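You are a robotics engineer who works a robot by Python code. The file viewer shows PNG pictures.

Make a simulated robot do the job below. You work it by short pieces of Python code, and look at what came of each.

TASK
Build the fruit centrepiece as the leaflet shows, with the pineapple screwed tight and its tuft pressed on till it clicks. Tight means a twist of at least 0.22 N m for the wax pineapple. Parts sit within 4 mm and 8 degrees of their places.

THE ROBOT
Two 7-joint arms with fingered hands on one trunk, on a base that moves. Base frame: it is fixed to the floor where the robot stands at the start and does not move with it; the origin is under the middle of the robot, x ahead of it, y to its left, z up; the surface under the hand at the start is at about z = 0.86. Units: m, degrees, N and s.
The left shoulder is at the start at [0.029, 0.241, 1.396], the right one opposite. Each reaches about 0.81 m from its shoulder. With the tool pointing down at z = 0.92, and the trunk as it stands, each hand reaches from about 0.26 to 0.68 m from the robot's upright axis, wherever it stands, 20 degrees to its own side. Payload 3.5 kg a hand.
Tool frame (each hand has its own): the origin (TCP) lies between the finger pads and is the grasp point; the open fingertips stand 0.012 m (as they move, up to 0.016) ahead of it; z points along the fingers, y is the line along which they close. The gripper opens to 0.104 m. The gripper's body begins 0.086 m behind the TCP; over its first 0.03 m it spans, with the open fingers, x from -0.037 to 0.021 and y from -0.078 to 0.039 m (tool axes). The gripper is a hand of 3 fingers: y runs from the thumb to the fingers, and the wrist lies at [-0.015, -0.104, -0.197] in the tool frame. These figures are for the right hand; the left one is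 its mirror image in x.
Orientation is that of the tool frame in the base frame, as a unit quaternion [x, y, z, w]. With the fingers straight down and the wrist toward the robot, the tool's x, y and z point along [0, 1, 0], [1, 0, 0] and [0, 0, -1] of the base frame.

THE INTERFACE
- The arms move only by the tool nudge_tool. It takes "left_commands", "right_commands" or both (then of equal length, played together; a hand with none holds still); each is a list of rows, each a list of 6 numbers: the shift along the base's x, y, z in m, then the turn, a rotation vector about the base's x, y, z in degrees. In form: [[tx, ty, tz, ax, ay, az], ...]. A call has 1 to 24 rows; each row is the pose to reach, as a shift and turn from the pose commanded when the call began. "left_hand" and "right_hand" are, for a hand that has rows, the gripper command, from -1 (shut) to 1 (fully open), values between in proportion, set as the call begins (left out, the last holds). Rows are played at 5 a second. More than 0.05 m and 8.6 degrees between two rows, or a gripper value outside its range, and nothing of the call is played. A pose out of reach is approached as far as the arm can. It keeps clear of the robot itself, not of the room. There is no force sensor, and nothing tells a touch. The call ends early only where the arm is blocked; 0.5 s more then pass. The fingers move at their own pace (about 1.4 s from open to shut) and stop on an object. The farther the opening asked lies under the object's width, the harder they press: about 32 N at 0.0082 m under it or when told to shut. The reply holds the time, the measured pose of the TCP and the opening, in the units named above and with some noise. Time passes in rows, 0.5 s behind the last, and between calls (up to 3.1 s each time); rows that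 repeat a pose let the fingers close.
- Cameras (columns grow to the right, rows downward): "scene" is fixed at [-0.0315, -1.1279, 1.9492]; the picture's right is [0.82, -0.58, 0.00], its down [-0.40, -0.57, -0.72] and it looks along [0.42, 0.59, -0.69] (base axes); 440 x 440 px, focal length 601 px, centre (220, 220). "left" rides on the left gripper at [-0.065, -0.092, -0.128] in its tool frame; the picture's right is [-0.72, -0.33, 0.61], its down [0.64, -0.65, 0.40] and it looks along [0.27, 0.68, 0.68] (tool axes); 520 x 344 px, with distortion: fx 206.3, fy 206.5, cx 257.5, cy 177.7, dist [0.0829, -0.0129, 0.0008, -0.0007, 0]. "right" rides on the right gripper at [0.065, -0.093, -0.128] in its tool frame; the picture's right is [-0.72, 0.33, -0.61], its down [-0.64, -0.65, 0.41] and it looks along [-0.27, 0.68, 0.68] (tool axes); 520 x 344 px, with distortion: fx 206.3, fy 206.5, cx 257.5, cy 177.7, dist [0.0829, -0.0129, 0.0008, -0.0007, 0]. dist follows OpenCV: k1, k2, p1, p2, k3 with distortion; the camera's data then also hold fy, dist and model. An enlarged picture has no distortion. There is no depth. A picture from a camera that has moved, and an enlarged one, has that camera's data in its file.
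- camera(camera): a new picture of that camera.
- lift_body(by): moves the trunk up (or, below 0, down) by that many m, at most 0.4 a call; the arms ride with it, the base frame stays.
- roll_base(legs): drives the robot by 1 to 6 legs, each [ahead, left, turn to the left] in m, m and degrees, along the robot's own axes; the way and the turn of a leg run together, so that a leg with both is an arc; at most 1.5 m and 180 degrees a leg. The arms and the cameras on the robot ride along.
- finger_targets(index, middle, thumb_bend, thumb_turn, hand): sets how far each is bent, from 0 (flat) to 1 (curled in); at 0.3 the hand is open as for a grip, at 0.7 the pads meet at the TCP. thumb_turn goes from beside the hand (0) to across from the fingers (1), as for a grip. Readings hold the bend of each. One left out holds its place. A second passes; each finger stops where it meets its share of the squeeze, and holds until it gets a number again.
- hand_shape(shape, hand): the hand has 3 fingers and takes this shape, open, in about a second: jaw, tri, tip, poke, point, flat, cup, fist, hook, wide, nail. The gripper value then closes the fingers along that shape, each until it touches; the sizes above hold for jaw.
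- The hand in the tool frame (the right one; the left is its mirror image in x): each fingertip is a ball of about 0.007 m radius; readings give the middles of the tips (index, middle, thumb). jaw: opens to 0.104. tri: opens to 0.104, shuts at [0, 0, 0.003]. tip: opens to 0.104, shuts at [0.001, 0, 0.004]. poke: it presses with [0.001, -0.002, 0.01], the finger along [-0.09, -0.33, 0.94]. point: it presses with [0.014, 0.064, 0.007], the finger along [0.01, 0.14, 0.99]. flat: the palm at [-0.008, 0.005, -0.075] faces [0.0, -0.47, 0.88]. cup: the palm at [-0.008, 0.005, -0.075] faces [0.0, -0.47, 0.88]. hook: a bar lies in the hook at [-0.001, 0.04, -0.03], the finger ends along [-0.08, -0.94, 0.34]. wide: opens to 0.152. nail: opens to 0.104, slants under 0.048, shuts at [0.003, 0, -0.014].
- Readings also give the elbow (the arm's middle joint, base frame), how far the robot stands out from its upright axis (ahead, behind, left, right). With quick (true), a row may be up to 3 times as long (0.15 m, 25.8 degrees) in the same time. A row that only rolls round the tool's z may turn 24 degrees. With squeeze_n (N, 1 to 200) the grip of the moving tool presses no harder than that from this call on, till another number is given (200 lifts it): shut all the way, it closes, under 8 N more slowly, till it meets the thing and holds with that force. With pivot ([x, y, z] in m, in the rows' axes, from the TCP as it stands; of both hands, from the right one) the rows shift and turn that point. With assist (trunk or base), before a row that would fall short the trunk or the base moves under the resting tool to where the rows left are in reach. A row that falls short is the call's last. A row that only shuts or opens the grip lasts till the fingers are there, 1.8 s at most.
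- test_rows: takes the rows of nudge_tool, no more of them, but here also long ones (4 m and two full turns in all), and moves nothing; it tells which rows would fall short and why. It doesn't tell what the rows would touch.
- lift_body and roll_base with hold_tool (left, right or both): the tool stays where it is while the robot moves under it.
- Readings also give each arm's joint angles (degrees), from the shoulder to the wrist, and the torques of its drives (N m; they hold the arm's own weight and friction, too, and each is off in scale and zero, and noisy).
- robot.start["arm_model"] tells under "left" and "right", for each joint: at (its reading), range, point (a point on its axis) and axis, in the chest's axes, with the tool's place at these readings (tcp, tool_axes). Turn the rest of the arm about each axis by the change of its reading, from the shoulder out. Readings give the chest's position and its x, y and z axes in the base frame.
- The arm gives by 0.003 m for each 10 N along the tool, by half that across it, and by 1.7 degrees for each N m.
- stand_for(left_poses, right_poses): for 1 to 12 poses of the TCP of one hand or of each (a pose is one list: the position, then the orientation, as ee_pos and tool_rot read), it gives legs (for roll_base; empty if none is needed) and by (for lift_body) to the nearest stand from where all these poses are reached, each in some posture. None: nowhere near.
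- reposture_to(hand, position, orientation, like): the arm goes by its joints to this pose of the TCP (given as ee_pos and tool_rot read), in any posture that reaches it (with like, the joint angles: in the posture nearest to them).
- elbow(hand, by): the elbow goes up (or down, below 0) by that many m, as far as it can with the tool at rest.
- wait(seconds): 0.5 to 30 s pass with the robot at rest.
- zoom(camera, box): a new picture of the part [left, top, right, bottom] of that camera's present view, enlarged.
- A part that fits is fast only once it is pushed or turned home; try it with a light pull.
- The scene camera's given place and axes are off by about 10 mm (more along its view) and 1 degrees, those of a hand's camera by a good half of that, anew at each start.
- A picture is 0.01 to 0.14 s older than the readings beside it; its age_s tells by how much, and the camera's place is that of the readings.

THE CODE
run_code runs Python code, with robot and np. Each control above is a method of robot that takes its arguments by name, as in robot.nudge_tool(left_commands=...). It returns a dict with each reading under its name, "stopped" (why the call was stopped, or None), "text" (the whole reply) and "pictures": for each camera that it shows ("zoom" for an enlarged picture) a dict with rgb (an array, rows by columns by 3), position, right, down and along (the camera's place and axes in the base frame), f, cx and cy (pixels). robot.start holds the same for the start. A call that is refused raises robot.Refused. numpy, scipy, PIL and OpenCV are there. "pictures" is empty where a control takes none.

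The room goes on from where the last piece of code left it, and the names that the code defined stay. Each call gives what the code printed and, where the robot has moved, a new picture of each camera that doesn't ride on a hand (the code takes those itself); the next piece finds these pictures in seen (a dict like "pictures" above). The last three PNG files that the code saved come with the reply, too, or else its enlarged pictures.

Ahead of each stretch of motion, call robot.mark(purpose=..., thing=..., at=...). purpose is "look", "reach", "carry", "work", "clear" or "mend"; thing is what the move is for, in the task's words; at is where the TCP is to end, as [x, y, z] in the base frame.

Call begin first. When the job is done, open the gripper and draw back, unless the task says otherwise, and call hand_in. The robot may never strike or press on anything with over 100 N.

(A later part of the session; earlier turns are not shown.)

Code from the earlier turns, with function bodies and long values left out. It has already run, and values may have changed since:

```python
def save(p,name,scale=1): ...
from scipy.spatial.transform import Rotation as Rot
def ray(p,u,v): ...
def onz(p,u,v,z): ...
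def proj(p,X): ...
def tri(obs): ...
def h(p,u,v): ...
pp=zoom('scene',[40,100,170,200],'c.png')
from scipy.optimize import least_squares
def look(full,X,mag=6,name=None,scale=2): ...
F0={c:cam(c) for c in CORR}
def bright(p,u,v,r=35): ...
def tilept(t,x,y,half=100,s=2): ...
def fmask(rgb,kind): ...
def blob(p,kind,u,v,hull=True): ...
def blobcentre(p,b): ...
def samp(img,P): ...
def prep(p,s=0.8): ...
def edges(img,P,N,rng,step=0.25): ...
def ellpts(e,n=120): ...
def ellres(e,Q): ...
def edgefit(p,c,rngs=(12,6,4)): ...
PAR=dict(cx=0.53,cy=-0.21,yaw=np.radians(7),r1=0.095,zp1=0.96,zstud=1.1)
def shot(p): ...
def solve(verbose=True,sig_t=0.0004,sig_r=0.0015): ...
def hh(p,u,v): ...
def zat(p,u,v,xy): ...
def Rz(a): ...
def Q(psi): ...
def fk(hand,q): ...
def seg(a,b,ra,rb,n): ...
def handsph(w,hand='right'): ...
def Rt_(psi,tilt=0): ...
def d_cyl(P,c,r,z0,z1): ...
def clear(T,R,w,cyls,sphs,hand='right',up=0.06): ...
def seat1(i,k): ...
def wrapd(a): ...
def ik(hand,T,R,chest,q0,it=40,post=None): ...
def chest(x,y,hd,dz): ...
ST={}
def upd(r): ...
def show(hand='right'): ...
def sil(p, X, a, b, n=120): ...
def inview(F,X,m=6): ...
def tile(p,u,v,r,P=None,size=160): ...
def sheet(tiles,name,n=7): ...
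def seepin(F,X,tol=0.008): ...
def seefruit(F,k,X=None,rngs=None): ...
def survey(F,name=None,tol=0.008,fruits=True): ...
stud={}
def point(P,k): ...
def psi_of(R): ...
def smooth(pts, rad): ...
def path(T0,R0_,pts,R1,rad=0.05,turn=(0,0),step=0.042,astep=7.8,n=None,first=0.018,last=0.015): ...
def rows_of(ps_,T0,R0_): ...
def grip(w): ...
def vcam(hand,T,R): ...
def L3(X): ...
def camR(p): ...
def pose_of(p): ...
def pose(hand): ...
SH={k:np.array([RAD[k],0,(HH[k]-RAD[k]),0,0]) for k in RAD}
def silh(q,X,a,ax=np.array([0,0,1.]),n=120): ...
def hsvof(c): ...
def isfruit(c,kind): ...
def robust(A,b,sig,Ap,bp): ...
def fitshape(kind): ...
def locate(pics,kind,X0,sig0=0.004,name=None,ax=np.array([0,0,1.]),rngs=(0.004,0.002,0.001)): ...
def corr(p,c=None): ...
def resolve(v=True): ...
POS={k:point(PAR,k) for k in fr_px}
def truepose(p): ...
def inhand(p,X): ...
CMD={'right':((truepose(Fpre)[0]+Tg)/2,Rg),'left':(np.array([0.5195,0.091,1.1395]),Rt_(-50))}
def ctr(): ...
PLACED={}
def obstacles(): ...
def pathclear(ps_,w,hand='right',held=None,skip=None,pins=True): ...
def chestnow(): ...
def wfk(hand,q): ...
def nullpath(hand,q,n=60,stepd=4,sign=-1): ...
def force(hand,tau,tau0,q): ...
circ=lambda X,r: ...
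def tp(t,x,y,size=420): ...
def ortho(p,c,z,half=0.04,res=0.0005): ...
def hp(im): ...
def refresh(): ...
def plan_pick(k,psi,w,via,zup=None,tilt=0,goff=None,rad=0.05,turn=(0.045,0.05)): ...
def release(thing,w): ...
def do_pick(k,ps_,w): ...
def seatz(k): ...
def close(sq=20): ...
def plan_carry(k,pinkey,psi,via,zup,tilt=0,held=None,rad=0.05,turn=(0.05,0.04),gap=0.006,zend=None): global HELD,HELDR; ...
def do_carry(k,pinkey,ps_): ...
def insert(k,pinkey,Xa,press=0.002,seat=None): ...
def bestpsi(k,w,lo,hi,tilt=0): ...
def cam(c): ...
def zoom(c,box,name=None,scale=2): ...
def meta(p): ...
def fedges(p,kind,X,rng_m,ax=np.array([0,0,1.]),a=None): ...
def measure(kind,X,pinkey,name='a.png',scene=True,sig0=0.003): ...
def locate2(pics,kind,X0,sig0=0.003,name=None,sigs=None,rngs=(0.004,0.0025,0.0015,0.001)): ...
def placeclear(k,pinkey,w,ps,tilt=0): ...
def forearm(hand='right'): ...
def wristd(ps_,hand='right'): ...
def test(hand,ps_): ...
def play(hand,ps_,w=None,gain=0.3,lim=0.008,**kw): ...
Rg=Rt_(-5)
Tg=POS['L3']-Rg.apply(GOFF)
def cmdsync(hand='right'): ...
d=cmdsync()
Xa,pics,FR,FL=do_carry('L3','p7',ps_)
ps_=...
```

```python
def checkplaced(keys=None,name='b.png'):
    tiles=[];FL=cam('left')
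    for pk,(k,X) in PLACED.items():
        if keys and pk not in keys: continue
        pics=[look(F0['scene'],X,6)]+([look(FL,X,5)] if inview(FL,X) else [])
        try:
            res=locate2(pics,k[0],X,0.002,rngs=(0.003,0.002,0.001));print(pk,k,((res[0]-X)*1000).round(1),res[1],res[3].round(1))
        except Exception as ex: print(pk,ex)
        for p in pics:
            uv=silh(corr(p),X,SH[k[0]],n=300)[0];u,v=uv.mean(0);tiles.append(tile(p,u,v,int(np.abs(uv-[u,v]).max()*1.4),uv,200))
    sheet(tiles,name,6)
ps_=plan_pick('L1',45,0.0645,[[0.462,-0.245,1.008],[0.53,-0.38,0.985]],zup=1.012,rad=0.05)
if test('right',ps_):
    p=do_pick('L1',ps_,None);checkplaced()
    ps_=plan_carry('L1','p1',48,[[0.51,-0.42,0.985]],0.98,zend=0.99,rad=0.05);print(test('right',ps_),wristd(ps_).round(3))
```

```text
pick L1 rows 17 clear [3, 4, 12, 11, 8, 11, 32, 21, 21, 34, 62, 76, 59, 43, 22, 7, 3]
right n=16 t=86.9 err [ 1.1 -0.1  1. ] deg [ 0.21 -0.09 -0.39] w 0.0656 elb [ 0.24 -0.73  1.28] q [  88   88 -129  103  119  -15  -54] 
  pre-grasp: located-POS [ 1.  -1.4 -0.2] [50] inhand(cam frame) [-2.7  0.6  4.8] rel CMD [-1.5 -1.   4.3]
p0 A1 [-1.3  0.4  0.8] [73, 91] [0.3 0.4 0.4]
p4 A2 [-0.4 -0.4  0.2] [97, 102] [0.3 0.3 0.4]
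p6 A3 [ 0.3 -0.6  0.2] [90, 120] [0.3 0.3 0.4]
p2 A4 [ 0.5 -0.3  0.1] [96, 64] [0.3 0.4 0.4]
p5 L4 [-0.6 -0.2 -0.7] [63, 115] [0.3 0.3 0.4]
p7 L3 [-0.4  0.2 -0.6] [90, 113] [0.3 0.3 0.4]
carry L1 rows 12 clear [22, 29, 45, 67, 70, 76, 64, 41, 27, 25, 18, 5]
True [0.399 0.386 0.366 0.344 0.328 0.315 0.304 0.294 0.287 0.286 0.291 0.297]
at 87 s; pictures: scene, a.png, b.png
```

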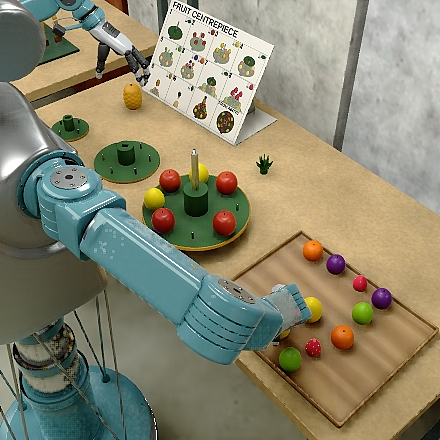

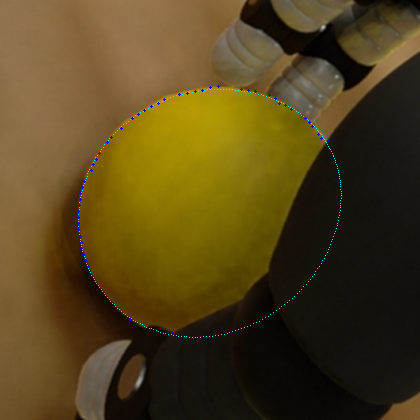

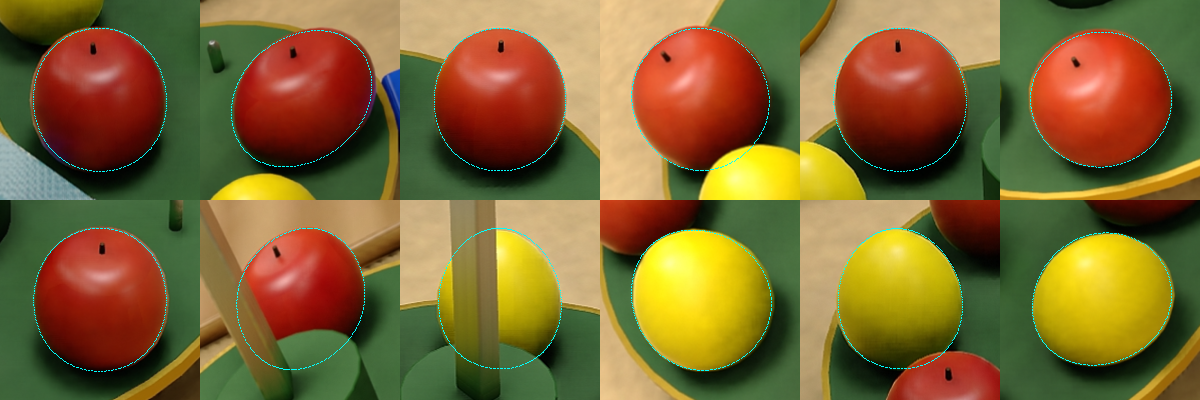

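```python
close();Xa,pics,FR,FL=do_carry('L1','p1',ps_);print('forearm',forearm())
def good(Xa,k,pk,lat=0.003): 
    e=Xa-point(PAR,pk);return np.linalg.norm(e[:2])<lat and abs(e[2]-seatz(k)-0.025)<0.004
if good(Xa,'L1','p1') and insert('L1','p1',Xa):
    release('lemon',0.0645)
    ps_=plan_pick('L2',100,0.0645,[[0.52,-0.37,0.99]],zup=1.0,rad=0.05);print(test('right',ps_),wristd(ps_).round(3))
```

```text
right n=1 t=88.4 err [0.8 0.  0.9] deg [ 0.15 -0.06 -0.27] w 0.0411 elb [ 0.24 -0.73  1.28] q [  88   88 -129  103  119  -15  -54] 
  tips [[0.0066, 0.0257, 0.004], [-0.0112, 0.0272, 0.0043], [-0.0002, -0.0319, 0.0028]]
right n=12 t=91.2 err [-2.2 -0.3  0.3] deg [ 0.11 -0.04 -0.09] w 0.0402 elb [ 0.4  -0.63  1.24] q [  78   53 -106  131   32  -51   58] 
  tips [[0.0057, 0.0257, 0.004], [-0.0111, 0.0262, 0.0039], [-0.0005, -0.032, 0.0039]]
  rel pin mm [-3.9 -2.2 28.7] edges [47, 74, 0] mad 0.11 sd [0.34 0.6  0.54] nuis [-0.0, -0.2, 0.1, -0.0, 0.0, -0.0, -0.0, 0.0, -0.0, 0.0, -0.1, 0.0] inhand [-0.6 -4.7  6.1] lm ['lp3']
forearm 161
at 91 s; pictures: scene, a.png
```

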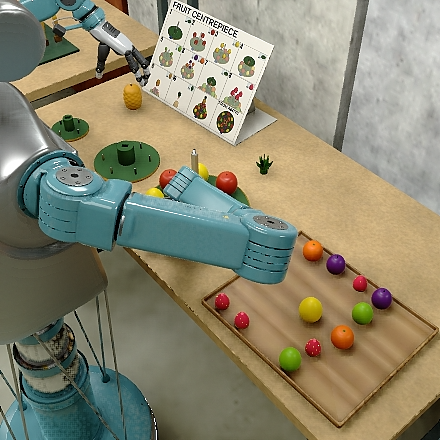

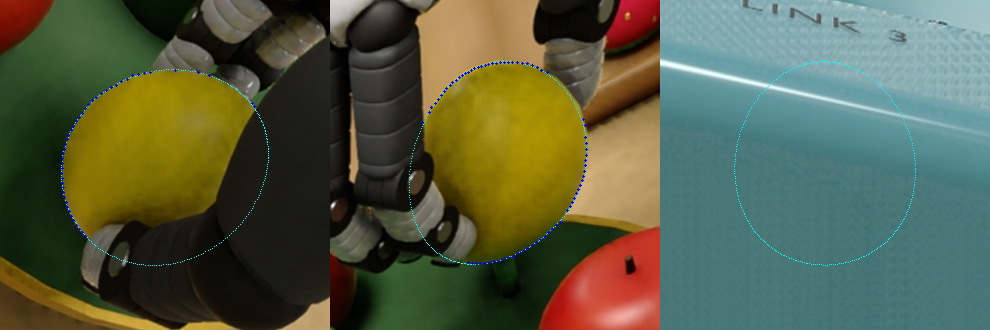

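```python
def align(k,pk,Xa,down=0.001):
    d=point(PAR,pk)-Xa;T,R=CMD['right'];play('right',[(T+[d[0],d[1],-down],R)],gain=0);return measure(k[0],Xa+[d[0],d[1],-down],pk)[0]
Xa=align('L1','p1',Xa)
if good(Xa,'L1','p1') and insert('L1','p1',Xa):
    release('lemon',0.0645)
    ps_=plan_pick('L2',100,0.0645,[[0.52,-0.37,0.99]],zup=1.0,rad=0.05);print(test('right',ps_),wristd(ps_).round(3))
```

```text
right n=1 t=91.9 err [ 1.  -1.1 -1. ] deg [-0.07 -0.09 -0.06] w 0.0402 elb [ 0.4  -0.63  1.24] q [  78   52 -106  130   32  -51   57] 
  rel pin mm [ 1.   0.4 28.3] edges [50, 78, 0] mad 0.13 sd [0.34 0.6  0.54] nuis [-0.0, -0.0, 0.1, 0.0, 0.0, -0.0, -0.0, 0.0, 0.0, 0.0, -0.2, 0.0] inhand [-1.  -3.8  5.5] lm ['lp3']
right n=5 t=93.3 err [-0.9  0.3  1.5] deg [ 0.07 -0.03 -0.06] w 0.04 elb [ 0.4  -0.63  1.23] q [  74   51 -106  127   28  -49   58] 
  force [-0.3  1.6  1.9] tips [[0.0057, 0.0257, 0.004], [-0.0111, 0.0262, 0.0039], [-0.0005, -0.032, 0.0039]]
  rel pin mm [0.6 0.8 5.1] edges [32, 51, 0] mad 0.12 sd [0.38 0.58 0.57] nuis [-0.2, 0.0, 0.0, 0.0, 0.0, -0.0, 0.0, 0.0, -0.0, 0.0, -0.1, 0.0] inhand [-1.  -2.8  3.7] lm ['lp3']
  seat err [ 0.6  0.8 -0.2] True
right n=1 t=94.6 err [1.  1.6 0.5] deg [ 0.07 -0.03 -0.06] w 0.0644 elb [ 0.4  -0.63  1.23] q [  74   51 -106  127   28  -49   58] 
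pick L2 rows 13 clear [0, 1, 12, 23, 21, 30, 52, 80, 54, 41, 23, 7, 3]
True [0.312 0.302 0.291 0.305 0.33  0.359 0.391 0.426 0.462 0.5   0.532 0.544
 0.55 ]
at 95 s; pictures: scene, a.png
```

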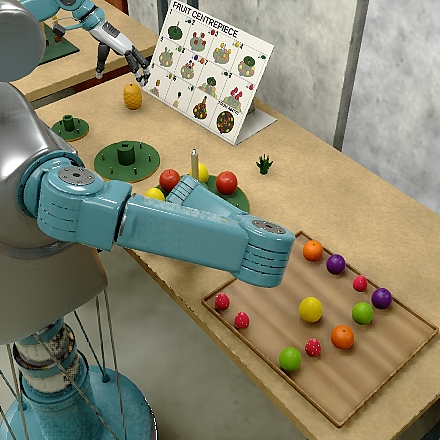

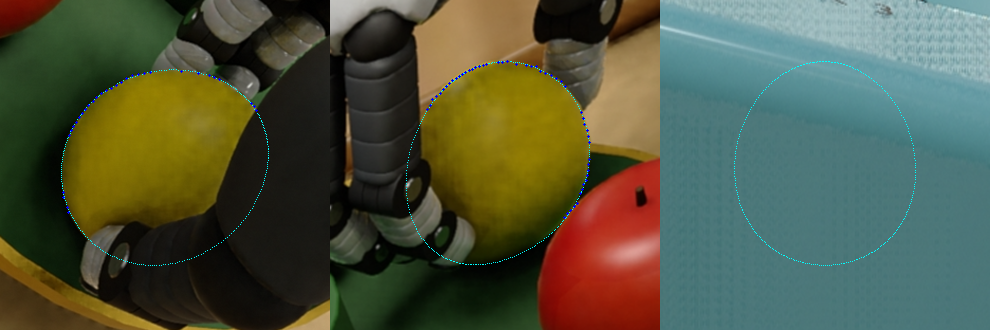

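```python
ps_=plan_pick('L2',80,0.0645,[[0.52,-0.37,0.99]],zup=1.0,rad=0.05)
if test('right',ps_):
    p=do_pick('L2',ps_,None)
    ps_=plan_carry('L2','p3',120,[],0.985,zend=1.0,rad=0.05)
    if test('right',ps_):
        close();Xa,pics,FR,FL=do_carry('L2','p3',ps_);print('forearm',forearm())
```

```text
pick L2 rows 13 clear [0, 1, 12, 22, 21, 29, 53, 83, 58, 43, 24, 7, 3]
right n=12 t=97.5 err [ 1.6  0.1 -0.4] deg [-0.12 -0.1   0.02] w 0.0644 elb [ 0.35 -0.68  1.24] q [  72   65 -105   62  144  -55 -103] 
  pre-grasp: located-POS [-0.2  0.7  0.2] [47] inhand(cam frame) [-1.3  1.   2.6] rel CMD [-1.3 -0.9  3.9]
carry L2 rows 13 clear [29, 36, 56, 87, 108, 98, 77, 52, 35, 31, 31, 18, 5]
right n=1 t=99.1 err [ 0.7 -0.3  0.1] deg [-0.2  -0.06 -0.1 ] w 0.0416 elb [ 0.35 -0.68  1.24] q [  72   65 -105   62  144  -55 -103] 
  tips [[0.0062, 0.0271, 0.0043], [-0.0108, 0.0268, 0.0042], [0.0005, -0.0304, 0.003]]
right n=13 t=102.2 err [ 2.2  0.5 -0.7] deg [-0.03  0.11  0.02] w 0.041 elb [ 0.47 -0.49  1.25] q [  84   23 -103   53  132  -70  -94] 
  tips [[0.0062, 0.0271, 0.0043], [-0.0114, 0.027, 0.0031], [0.0005, -0.0304, 0.003]]
  rel pin mm [-0.7  0.2 31. ] edges [52, 42, 0] mad 0.13 sd [0.4  0.56 0.55] nuis [-0.7, -0.3, 0.0, 0.1, 0.1, 0.0, 0.0, -0.0, 0.0, 0.0, -0.1, 0.0] inhand [-0.2 -0.2  3. ] lm []
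forearm 158
at 102 s; pictures: scene, a.png
```

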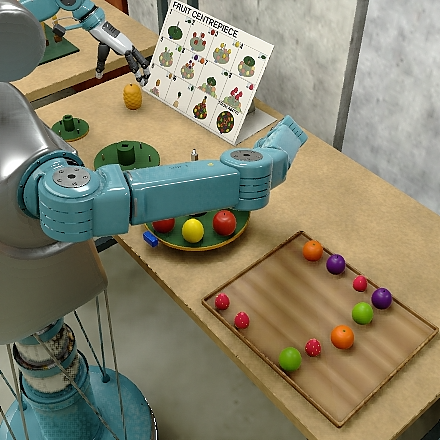

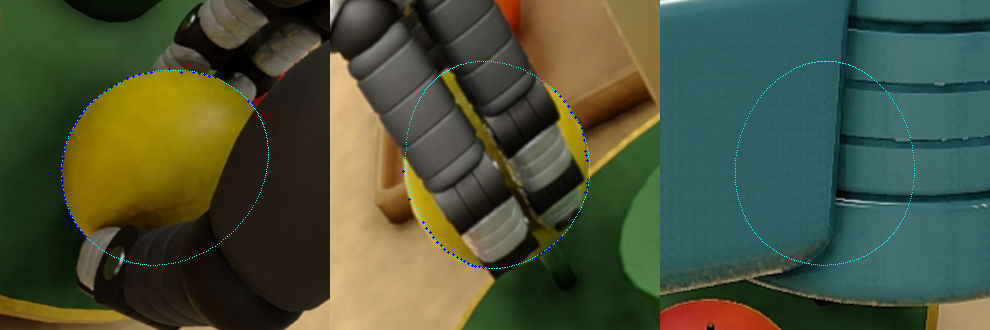

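```python
if good(Xa,'L2','p3') and insert('L2','p3',Xa): release('lemon',0.0625)
FL=cam('left');X2=np.array([0.512,0.107,0.92])
a2=look(FL,X2,6,'b.png');a2w=look(FL,X2-[0,0,0.04],2.2,'c.png')
```

```text
right n=5 t=103.6 err [0.2 0.9 1. ] deg [0.09 0.11 0.01] w 0.041 elb [ 0.47 -0.48  1.23] q [  81   20 -104   49  133  -69  -98] 
  force [0.2 0.7 2.6] tips [[0.0062, 0.0271, 0.0043], [-0.0114, 0.027, 0.0031], [0.0005, -0.0304, 0.003]]
  rel pin mm [-0.9  1.5  5.1] edges [38, 32, 1] mad 0.10 sd [0.4  0.57 0.6 ] nuis [-0.5, 0.0, 0.1, 0.1, 0.0, -0.0, -0.0, -0.0, -0.0, 0.0, -0.1, 0.0] inhand [-0.1  1.6  1.3] lm []
  seat err [-0.9  1.5 -0.3] True
right n=1 t=104.9 err [-0.7  0.8  0.9] deg [-0.02  0.08  0.01] w 0.0609 elb [ 0.47 -0.48  1.23] q [  81   20 -104   49  133  -69  -98]
at 105 s; pictures: scene, a.png, b.png, c.png
```

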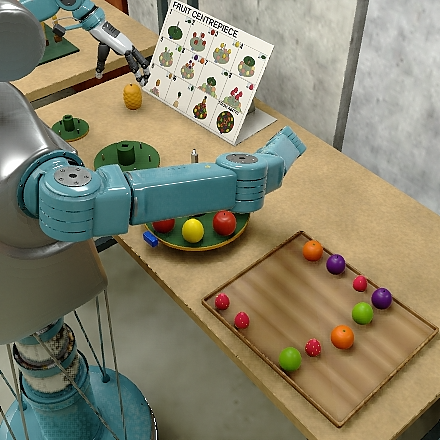

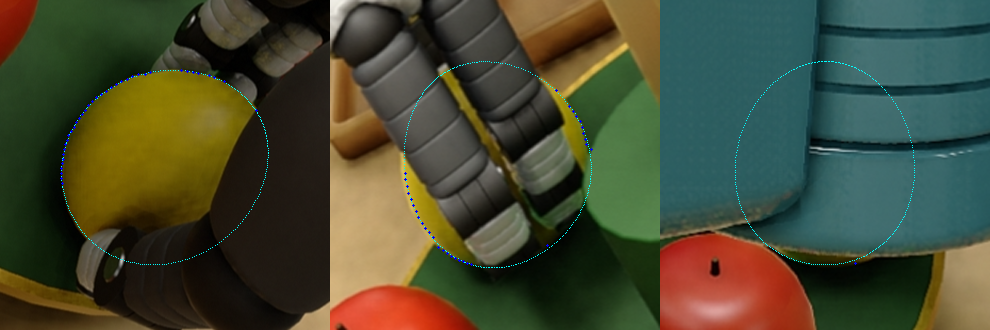

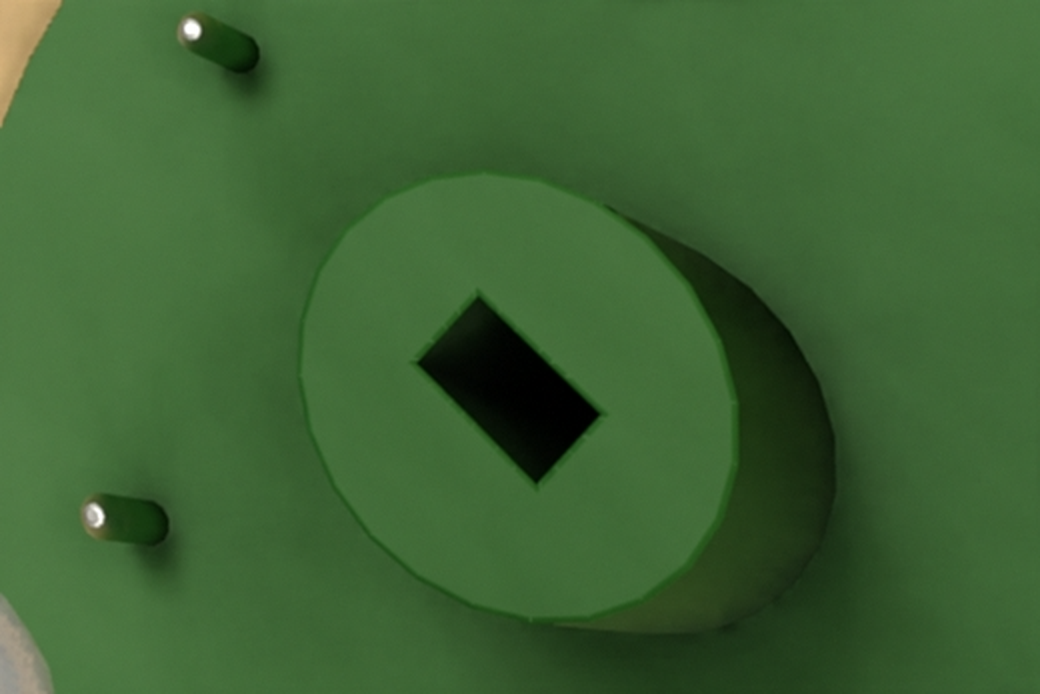

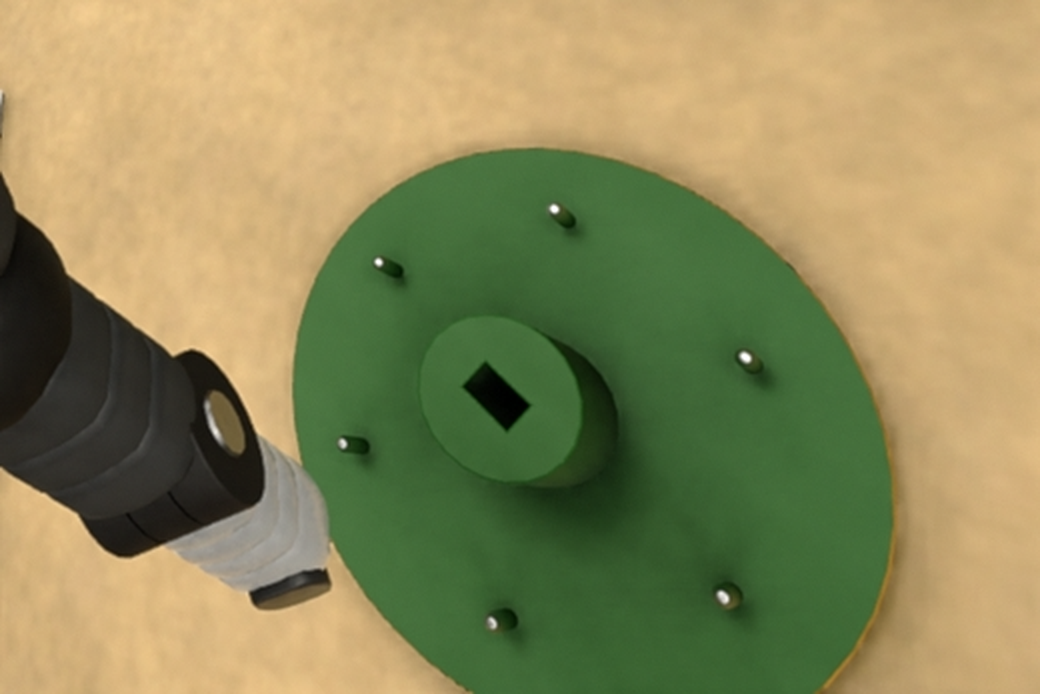

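```python
s2=look(F0['scene'],X2,6,'a.png')
slotL=[(478,294),(602,413),(537,486),(416,362)]
pinsL=[(555,210),(379,262),(344,443),(494,623),(723,597),(746,357)]
for z in (0.885,0.887,0.889):
    P=np.array([onz(*hh(a2w,*q),z) for q in pinsL]);c=P.mean(0);print(z,c.round(4),np.linalg.norm(P-c,axis=1).round(4),np.degrees(np.arctan2(*(P-c)[:,1::-1].T)).round(1))
for z in (0.92,0.925,0.93):
    P=np.array([onz(*hh(a2,*q),z) for q in slotL]);c=P.mean(0);E=np.roll(P,-1,0)-P;print(z,c.round(4),np.linalg.norm(E,axis=1).round(4),np.degrees(np.arctan2(E[:,1],E[:,0])).round(1),'hub d',np.linalg.norm(onz(*hh(a2,300,375),z)-onz(*hh(a2,738,430),z)).round(4))
print(tri([hh(a2,508,389),hh(pp,576,410)]))
for q in [(424,470),(480,561),(645,564),(744,479)]: print(onz(*hh(pp,*q),0.887).round(4))
print('rim',[np.linalg.norm(onz(*hh(a2w,*q),0.868)[:2]-c[:2]).round(4) for q in [(294,380),(535,149),(892,510)]])
t=stud['left'];print('post',PAR['cx'],PAR['cy'],np.degrees(PAR['yaw']))
for z in (1.083,1.085):
    P=np.array([onz(corr(t[0]),*tilept(t,*q)[1:],z) for q in [(114,224),(259,130),(331,210),(189,307)]]);E=np.roll(P,-1,0)-P;print(P.mean(0).round(4),np.linalg.norm(E,axis=1).round(4),np.degrees(np.arctan2(E[:,1],E[:,0])).round(1))
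```

```text
0.885 [0.5146 0.1119 0.885 ] [0.0661 0.0666 0.0661 0.0664 0.0663 0.0664] [ -96.6  -36.7   23.2   83.6  143.1 -156.5]
0.887 [0.5141 0.1119 0.887 ] [0.0658 0.0662 0.0658 0.066  0.066  0.0661] [ -96.6  -36.7   23.2   83.6  143.1 -156.5]
0.889 [0.5136 0.112  0.889 ] [0.0654 0.0659 0.0654 0.0657 0.0656 0.0657] [ -96.6  -36.7   23.2   83.6  143.1 -156.5]
0.92 [0.5144 0.1118 0.92  ] [0.0171 0.0112 0.0172 0.011 ] [ 143.5   54.3  -37.1 -126.6] hub d 0.0474
0.925 [0.513 0.112 0.925] [0.0168 0.0111 0.017  0.0109] [ 143.5   54.3  -37.1 -126.6] hub d 0.0467
0.93 [0.5117 0.1121 0.93  ] [0.0166 0.0109 0.0167 0.0107] [ 143.5   54.3  -37.1 -126.6] hub d 0.0461
(array([0.51501961, 0.11186902, 0.91879617]), [np.float64(0.0004027562461773582), np.float64(0.0004027562461775314)])
[0.4615 0.15   0.887 ]
[0.4534 0.0844 0.887 ]
[0.5073 0.0455 0.887 ]
[0.5675 0.0707 0.887 ]
rim [np.float64(0.094), np.float64(0.0919), np.float64(0.0889)]
post 0.5444809494860178 -0.20219123659149663 7.575228002142839
[ 0.5444 -0.2025  1.083 ] [0.0158 0.0086 0.0154 0.0091] [ -81.7 -172.4  100.1   10.2]
[ 0.5439 -0.2026  1.085 ] [0.0157 0.0086 0.0153 0.0091] [ -81.7 -172.4  100.1   10.2]
at 105 s; pictures: a.png
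```

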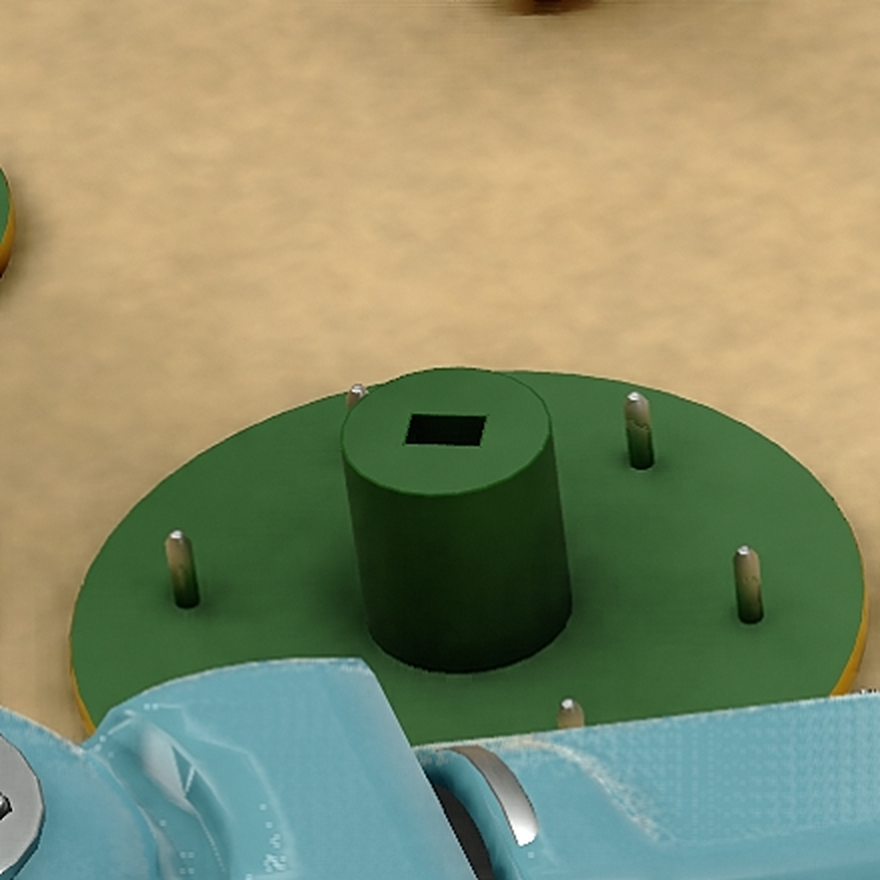

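```python
refresh()
for k in ('G1','G2'): bestpsi(k,0.058,-60,90)
for (k,psi) in (('G1',10),('G1',40),('G2',60)):
    p=vcam('right',POS[k]+[0,0,0.1],Rt_(psi));print(k,psi,proj(p,[[0.5445,-0.2,1.1],[0.5445,-0.2,0.98]]).round())
# plate model: origin at hub-top centre, x along slot
PL2=dict(r=0.0664,zpin=-0.0345,n=6,a0=0,rim=0.092,zplate=-0.0535,H=0.06,hub=0.0237)
def plpins(M): 
    a=np.radians(M['a0']+np.arange(M['n'])*360/M['n']);return np.c_[M['r']*np.cos(a),M['r']*np.sin(a),np.full(M['n'],M['zpin'])]
SLOT=np.array([[0.0086,0.0056,0],[-0.0086,0.0056,0],[-0.0086,-0.0056,0],[0.0086,-0.0056,0]])
def slotedges(p,T,R,rng=0.002):
    q=corr(p);out=[];img=prep(p);rgb=p['rgb'].astype(np.float32)
    for i in range(4):
        a,b=SLOT[i],SLOT[(i+1)%4];t=np.linspace(0.2,0.8,7)[:,None];Pm=a*(1-t)+b*t;P=T+R.apply(Pm);uv=proj(q,P);d=uv[-1]-uv[0];n=np.array([d[1],-d[0]])/np.linalg.norm(d)
        if n@(uv.mean(0)-proj(q,T)[0])<0: n=-n
        sc=p['f']/((T-q['position'])@q['along']);N=np.tile(n,(7,1));Qe,g,tt=edges(img,uv,N,max(3,rng*sc))
        ci=samp(rgb,Qe-N*3);co=samp(rgb,Qe+N*4);ok=(ci[:,1]<0.65*co[:,1])&(co[:,1]>1.15*co[:,0])&(g>0.04)
        out+=[(Pm[j],Qe[j],n) for j in range(7) if ok[j]]
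    return out
def fitplate(Fs,M,T,R,tol=0.005,name='a.png',free=False,sigT=0.005,sigR=0.05,slot=True):
    ob=[];tiles=[];P=plpins(M)
    for i,Fx in enumerate(Fs):
        for j,Pm in enumerate(P):
            r=seepin(Fx,T+R.apply(Pm),tol)
            if r: ob.append((i,j,corr(r[0]),np.array(r[1:3])));tiles.append(tile(r[0],r[1],r[2],40,[r[1:3]],120))
    sp=[(i,look(Fx,T,6 if Fx['cam']=='scene' else 4)) for i,Fx in enumerate(Fs) if slot and inview(Fx,T)];se=[]
    n=len(Fs);sn=np.repeat([0.0003 if Fx['cam']=='scene' else 0.0007 for Fx in Fs],3)
    def unp(x): return T+x[:3],Rot.from_rotvec(x[3:6])*R
    def f(x):
        T2,R2=unp(x);M2=dict(M,r=M['r']+x[6],zpin=M['zpin']+x[7]);P2=plpins(M2);o=[]
        for i,j,q,uv in ob:
            X=T2+R2.apply(P2[j])+x[8+3*i:11+3*i];o+=list((proj(q,X)[0]-uv)/q['f']*((X-q['position'])@q['along'])/0.00025)
        for i,q,Pm,uv,nn in se:
            X=T2+R2.apply(Pm)+x[8+3*i:11+3*i];o.append((proj(q,X)[0]-uv)@nn/q['f']*((X-q['position'])@q['along'])/0.0005)
        return np.r_[o,x[:3]/sigT,x[3:6]/sigR,x[6:8]/(0.005 if free else 0.00002),x[8:]/sn]
    x=np.zeros(8+3*n)
    for rng in (None,0.0025,0.0012):
        if rng:
            T2,R2=unp(x);se=[(i,corr(p))+e for i,p in sp for e in slotedges(p,T2+x[8+3*i:11+3*i],R2,rng)]
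        s=least_squares(f,x,loss='soft_l1',x_scale=0.001);x=s.x
    T2,R2=unp(x);sd=np.sqrt(np.diag(np.linalg.inv(s.jac.T@s.jac)))
    if free: M['r']+=x[6];M['zpin']+=x[7]
    for i,p in sp:
        uv=proj(corr(p),T2+x[8+3*i:11+3*i]+R2.apply(np.vstack([np.linspace(SLOT[j],SLOT[(j+1)%4],12) for j in range(4)])));tiles.append(tile(p,*uv.mean(0),60,uv,120))
    sheet(tiles,name,8);z=R2.apply([0,0,1]);xx=R2.apply([1,0,0])
    print('  plate',T2.round(4),'yaw %.2f'%np.degrees(np.arctan2(xx[1],xx[0])),'lean',np.degrees(z[:2]).round(2),'sd',(sd[:3]*1000).round(2),np.degrees(sd[3:6]).round(2),'pins',[(Fs[o[0]]['cam'][0],o[1]) for o in ob],'slot',[sum(e[0]==i for e in se) for i in range(n)],'cost %.1f'%s.cost,'nuis',(x[8:]*1000).round(1))
    return T2,R2
T2,R2=fitplate([FL,F0['scene']],PL2,np.array([0.515,0.1119,0.919]),Rz(143.3),free=True);print(PL2)
```

```text
G [22.04  0.73  3.85  5.56  2.6 ] n 205 mad 0.099 {'G1': [-0.3, -0.0, -2.1], 'G2': [-0.1, 0.0, -2.1]}
P [21.89 -1.08  5.32  4.25 -3.33] n 324 mad 0.172 {'P1': [-0.3, -0.0, 0.0], 'P2': [-0.3, -0.2, 0.0]}
O [ 2.365e+01  1.000e-02  5.880e+00 -2.580e+00 -2.000e-02] n 318 mad 0.191 {'O1': [-0.3, -0.3, 0.0], 'O2': [-0.4, -0.2, 0.0]}
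S [16.04 -2.38  4.99 11.45  2.38] n 648 mad 0.156 {'S1': [0.1, 0.2, 0.0], 'S2': [0.1, 0.4, 0.0], 'S3': [0.0, -0.2, 0.0], 'S4': [-1.2, -0.7, 0.0]}
G1 [(-60, 19), (-55, 16), (-50, 13), (-45, 10), (-40, 7), (-35, 4), (-30, 2), (-25, 0), (-20, -1), (-15, -2), (-10, -2), (-5, -1), (0, 0), (5, -1), (10, -2), (15, -2), (20, -1), (25, 0), (30, 2), (35, 4), (40, 7), (45, 10), (50, 13), (55, 16), (60, 19), (65, 22), (70, 26), (75, 29), (80, 32), (85, 35), (90, 38)]
G2 [(-60, 22), (-55, 19), (-50, 16), (-45, 12), (-40, 9), (-35, 6), (-30, 3), (-25, 0), (-20, -2), (-15, -4), (-10, -5), (-5, -6), (0, -6), (5, -5), (10, -5), (15, -6), (20, -6), (25, -6), (30, -4), (35, -2), (40, 0), (45, 3), (50, 6), (55, 9), (60, 13), (65, 16), (70, 19), (75, 22), (80, 26), (85, 29), (90, 32)]
G1 10 [[ 6978. 13537.]
 [  -48.  -207.]]
G1 40 [[ 224. -236.]
 [ 183.  -89.]]
G2 60 [[ 189. -282.]
 [ 153. -120.]]
  plate [0.515  0.1117 0.9189] yaw 143.38 lean [ 0.08 -0.31] sd [0.41 0.66 0.66] [0.21 0.21 0.08] pins [('l', 0), ('l', 1), ('l', 2), ('l', 3), ('l', 4), ('l', 5), ('s', 0), ('s', 2), ('s', 3), ('s', 4)] slot [28, 28] cost 25.6 nuis [-0.1  0.   0.1  0.  -0.  -0. ]
{'r': np.float64(0.06637538613372146), 'zpin': np.float64(-0.03316637713630779), 'n': 6, 'a0': 0, 'rim': 0.092, 'zplate': -0.0535, 'H': 0.06, 'hub': 0.0237}
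at 105 s; pictures: a.png
```

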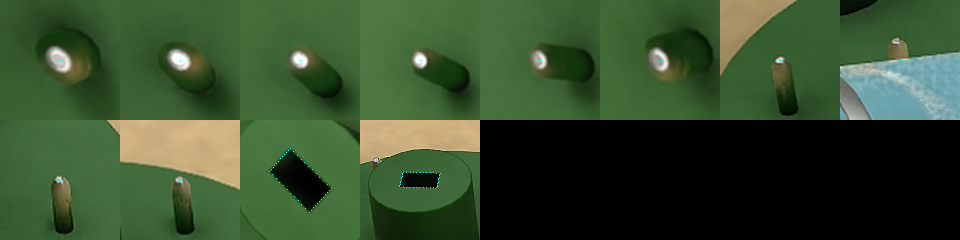

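```python
def play2(pR,pL,wR=None,wL=None,gain=0.3,**kw):
    a=dict(right_commands=rows_of(pR,*CMD['right']),left_commands=rows_of(pL,*CMD['left']))
    if wR is not None: a['right_hand']=grip(wR)
    if wL is not None: a['left_hand']=grip(wL)
    r=upd(robot.nudge_tool(**a,**kw));bad=bool(r['stopped'])
    for hand,ps_ in (('right',pR),('left',pL)):
        Tg,Rg=ps_[-1];T1,R1=np.array(ST[hand+'_ee_pos']),Rot.from_quat(ST[hand+'_tool_rot']);e=T1-Tg;er=(R1*Rg.inv()).as_rotvec()
        g=gain if np.linalg.norm(e)<0.008 else 1;bad|=g==1;CMD[hand]=(Tg+g*e,Rot.from_rotvec(g*er)*Rg)
        print('%s n=%d t=%.1f err'%(hand,len(ps_),ST['t']),(e*1000).round(1),'deg',np.degrees(er).round(2),'w',ST[hand+'_grip_width'],'elb',np.round(ST[hand+'_elbow'],2),'q',np.round(ST[hand+'_joint angles']).astype(int))
    if bad: print(r['text']);raise RuntimeError('short')
    return r
def both(aR,aL):
    n=max(len(path(*CMD['right'],*aR[0],**aR[1])),len(path(*CMD['left'],*aL[0],**aL[1])))
    return path(*CMD['right'],*aR[0],n=n,**aR[1]),path(*CMD['left'],*aL[0],n=n,**aL[1])
d=cmdsync('left');print(d);CMD['left']=(CMD['left'][0]+0.5*d,CMD['left'][1])
GOFFL=np.array([0.0018,-0.0008,0]);RgL=Rt_(-10);TgL=T2-[0,0,0.006]-RgL.apply(GOFFL);T0=CMD['right'][0];G=POS['G2']
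pR,pL=both((([[T0[0],T0[1],1.01],[G[0],G[1]+0.05,0.99],[G[0],G[1],0.965]],Rt_(65)),dict(turn=(0.05,0.01),first=0.025)),(([[TgL[0],TgL[1],0.99],TgL],RgL),dict(turn=(0,0.05),first=0.03)))
print(len(pR),pathclear(pR,0.061),test('right',pR),test('left',pL))
if test('right',pR) and test('left',pL):
    robot.mark(purpose='reach',thing='middle plate',at=L3(TgL));LEFTREF=None
    play2(pR,pL,wL=0.07)
    FL=cam('left');save(FL,'left.png',2)
    T2b,R2b=fitplate([FL,F0['scene']],PL2,T2,R2,free=True);print(PL2,CMD['left'][1].inv().apply(T2b-CMD['left'][0])*1000)
    checkplaced(['p1','p3'])
```

```text
[ 0.00170983  0.00019255 -0.00046667]
wrist distance [0.547 0.539 0.525 0.52  0.518 0.519 0.524 0.531 0.542 0.554 0.567 0.576
 0.584]
13 [2, 10, 23, 33, 49, 74, 89, 81, 81, 75, 60, 53, 51] False True
wrist distance [0.547 0.539 0.525 0.52  0.518 0.519 0.524 0.531 0.542 0.554 0.567 0.576
 0.584]
at 105 s; pictures: scene
```

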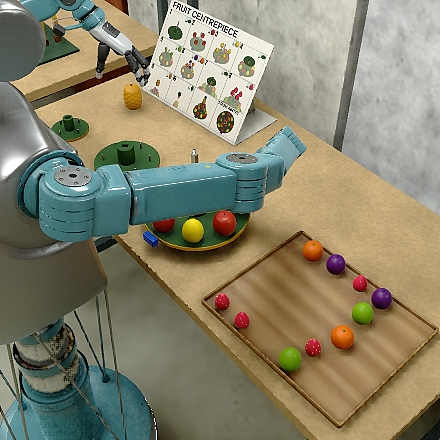

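```python
G=POS['G1']
pR,pL=both((([[T0[0],T0[1],1.01],[G[0]+0.02,G[1]+0.05,0.985],[G[0],G[1],0.965]],Rt_(55)),dict(turn=(0.05,0.01),first=0.025)),(([[TgL[0],TgL[1],0.99],TgL],RgL),dict(turn=(0,0.05),first=0.03)))
print(len(pR),pathclear(pR,0.061))
if test('right',pR) and test('left',pL):
    robot.mark(purpose='reach',thing='middle plate',at=L3(TgL));LEFTREF=None
    play2(pR,pL,wL=0.07)
    FL=cam('left');save(FL,'left.png',2)
    T2b,R2b=fitplate([FL,F0['scene']],PL2,T2,R2,free=True);print(PL2,CMD['left'][1].inv().apply(T2b-CMD['left'][0])*1000)
    checkplaced(['p1','p3'])
```

```text
14 [2, 10, 24, 32, 31, 39, 62, 91, 106, 91, 68, 55, 51, 51]
right n=14 t=108.1 err [-1.1  1.4 -0.8] deg [ 0.22 -0.07  0.09] w 0.0613 elb [ 0.18 -0.75  1.29] q [  95  103 -119   98  126  -45  -75]
left n=14 t=108.1 err [0.1 0.2 0.4] deg [-0.16  0.01  0.18] w 0.0708 elb [0.18 0.29 1.15] q [ 34  57 -54 110  37 -52  35]
  plate [0.5149 0.1117 0.9191] yaw 143.29 lean [ 0.24 -0.02] sd [0.46 0.82 0.72] [0.17 0.17 0.11] pins [('l', 0), ('l', 1), ('l', 2), ('l', 3), ('s', 0), ('s', 1), ('s', 2), ('s', 3), ('s', 5)] slot [28, 28] cost 3.7 nuis [-0.3  0.5  0.6  0.  -0.1 -0.1]
{'r': np.float64(0.06625233528263433), 'zpin': np.float64(-0.03270141201702522), 'n': 6, 'a0': 0, 'rim': 0.092, 'zplate': -0.0535, 'H': 0.06, 'hub': 0.0237} [ 1.71147067 -0.84182783 -6.05857575]
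p1 L1 [ 0.3 -0.8  0.1] [94] [0.8 1.2 1.4]
p3 L2 [-0.1 -0.8 -0.1] [71] [0.9 1.2 1.3]
at 108 s; pictures: scene, left.png, a.png, b.png
```

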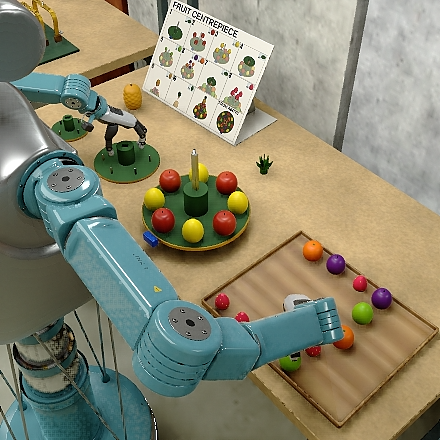

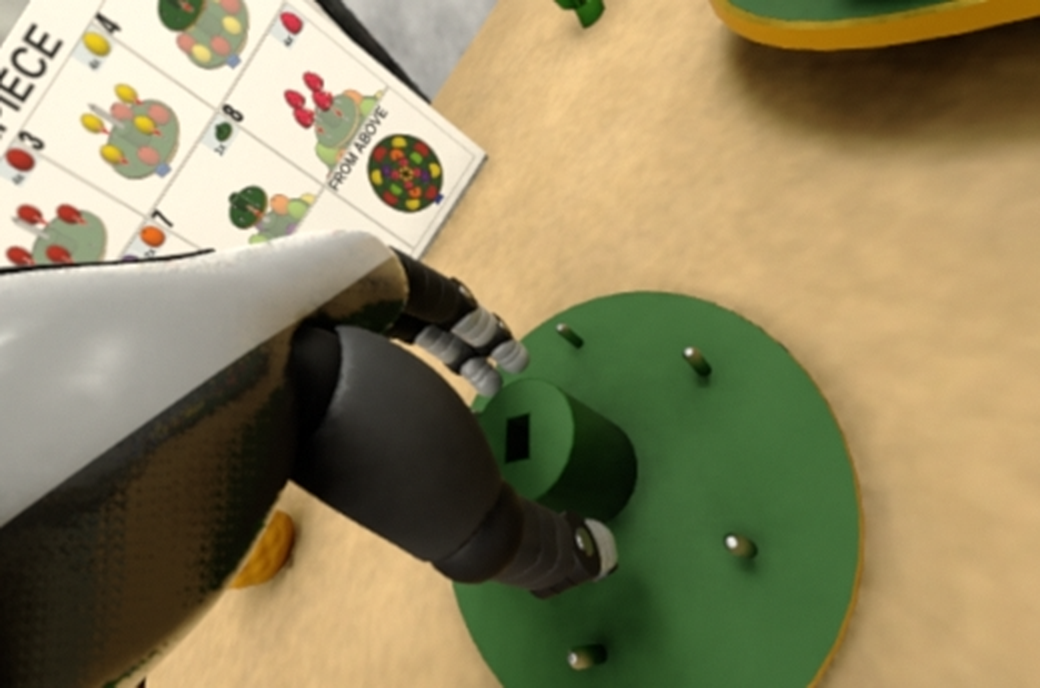

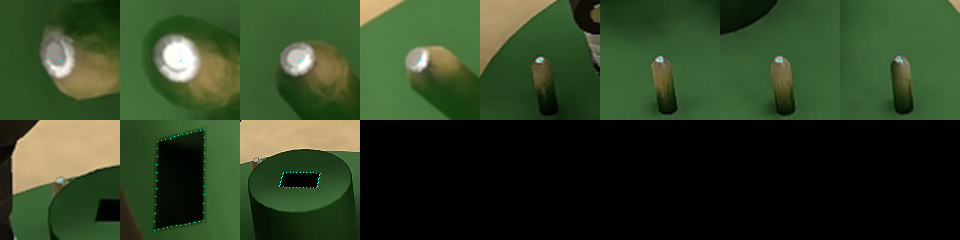

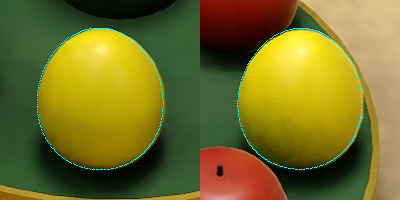

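```python
def yawof(R): xx=R.apply([1,0,0]);return np.degrees(np.arctan2(xx[1],xx[0]))
def plate_hover(M,Tp,Rp,via,gap=0.006,yaw=None,rad=0.07):
    T0,R0c=CMD['left'];HT=R0c.inv().apply(Tp-T0);HR=R0c.inv()*Rp
    yaw=np.degrees(PAR['yaw'])+90 if yaw is None else yaw
    Rg=Rz(yaw-yawof(Rp))*R0c;Tg=np.r_[ctr(),PAR['zstud']+M['H']+gap]-Rg.apply(HT)
    ps_=path(T0,R0c,via+[[Tg[0],Tg[1],Tg[2]+0.022],Tg],Rg,rad=rad,turn=(0.06,0.03),first=0.012,last=0.012)
    return ps_,HT,HR
ps_,HT,HR=plate_hover(PL2,T2b,R2b,[[0.515,0.112,1.03],[0.53,-0.03,1.18]])
print(len(ps_),[(p[0].round(3).tolist()) for p in ps_])
if test('left',ps_):
    play('left',[CMD['left']],w=0,squeeze_n=25,gain=0.1);print(ST['left_fingertips'])
    FL=cam('left');T2c,R2c=fitplate([FL,F0['scene']],PL2,T2b,R2b)
```

```text
15 [[0.515, 0.11, 0.925], [0.515, 0.11, 0.948], [0.515, 0.11, 0.982], [0.516, 0.101, 1.021], [0.518, 0.084, 1.056], [0.521, 0.058, 1.087], [0.524, 0.031, 1.115], [0.526, 0.003, 1.143], [0.53, -0.03, 1.164], [0.533, -0.068, 1.176], [0.536, -0.107, 1.178], [0.539, -0.147, 1.177], [0.542, -0.18, 1.174], [0.543, -0.201, 1.166], [0.544, -0.204, 1.155]]
left n=1 t=109.8 err [0.3 0.5 0.2] deg [-0.04 -0.08  0.13] w 0.0406 elb [0.18 0.29 1.16] q [ 34  57 -54 110  37 -52  35] 
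[[-0.006, 0.0245, 0.0045], [0.0113, 0.0249, 0.004], [0.0006, -0.0309, 0.0032]]
  plate [0.514 0.112 0.919] yaw 143.23 lean [ 0.21 -0.03] sd [0.39 0.65 0.6 ] [0.16 0.18 0.11] pins [('l', 0), ('l', 1), ('l', 2), ('l', 3), ('s', 0), ('s', 1), ('s', 2), ('s', 3), ('s', 5)] slot [28, 28] cost 4.3 nuis [-0.3  0.3  0.6  0.  -0.1 -0.1]
at 110 s; pictures: scene, a.png
```

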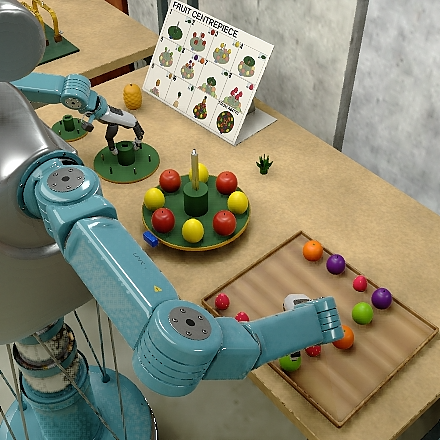

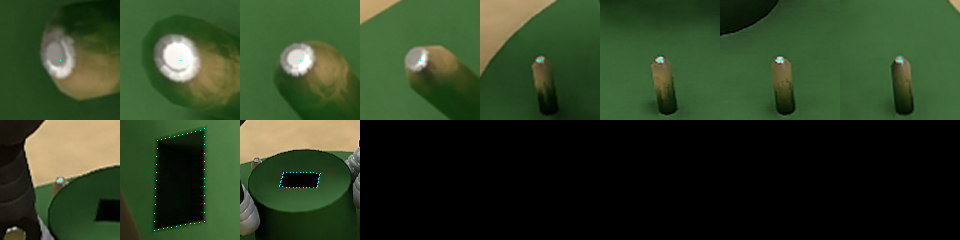

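```python
ps_,HT,HR=plate_hover(PL2,T2c,R2c,[[0.515,0.112,1.03],[0.53,-0.03,1.18]],gap=0.007)
robot.mark(purpose='carry',thing='middle plate',at=L3(ps_[-1][0]-[0,0,0.127]))
play('left',ps_);print(ST['left_fingertips'])
FL=cam('left');save(FL,'left.png',2);T,R=CMD['left']
Tp,Rp=fitplate([FL,F0['scene']],PL2,T+R.apply(HT),R*HR)
print('bottom rel post',((Tp+Rp.apply([0,0,-PL2['H']])-point(PAR,'stud'))*1000).round(1),'yaw err',yawof(Rp)-90-np.degrees(PAR['yaw']))
look(F0['scene'],Tp-[0,0,0.06],3.5,'b.png');
```

```text
left n=15 t=113.3 err [ 1.  -1.2 -0.8] deg [ 0.22 -0.22 -0.09] w 0.0359 elb [0.39 0.11 1.23] q [ 76  13 -60 100  66 -82  14] 
[[-0.005, 0.0248, 0.0038], [0.0124, 0.0251, 0.0039], [0.0008, -0.03, 0.0022]]
  plate [ 0.5463 -0.2018  1.1611] yaw 96.18 lean [-0.57 -0.64] sd [0.5  0.75 0.6 ] [0.19 0.19 0.12] pins [('l', 0), ('l', 1), ('l', 2), ('l', 3), ('s', 1), ('s', 2), ('s', 3), ('s', 4)] slot [28, 28] cost 5.1 nuis [ 0.4 -1.  -0.3 -0.1  0.1  0. ]
bottom rel post [2.4 1.1 6.5] yaw err -1.3972112264594214
at 113 s; pictures: scene, left.png, a.png, b.png
```

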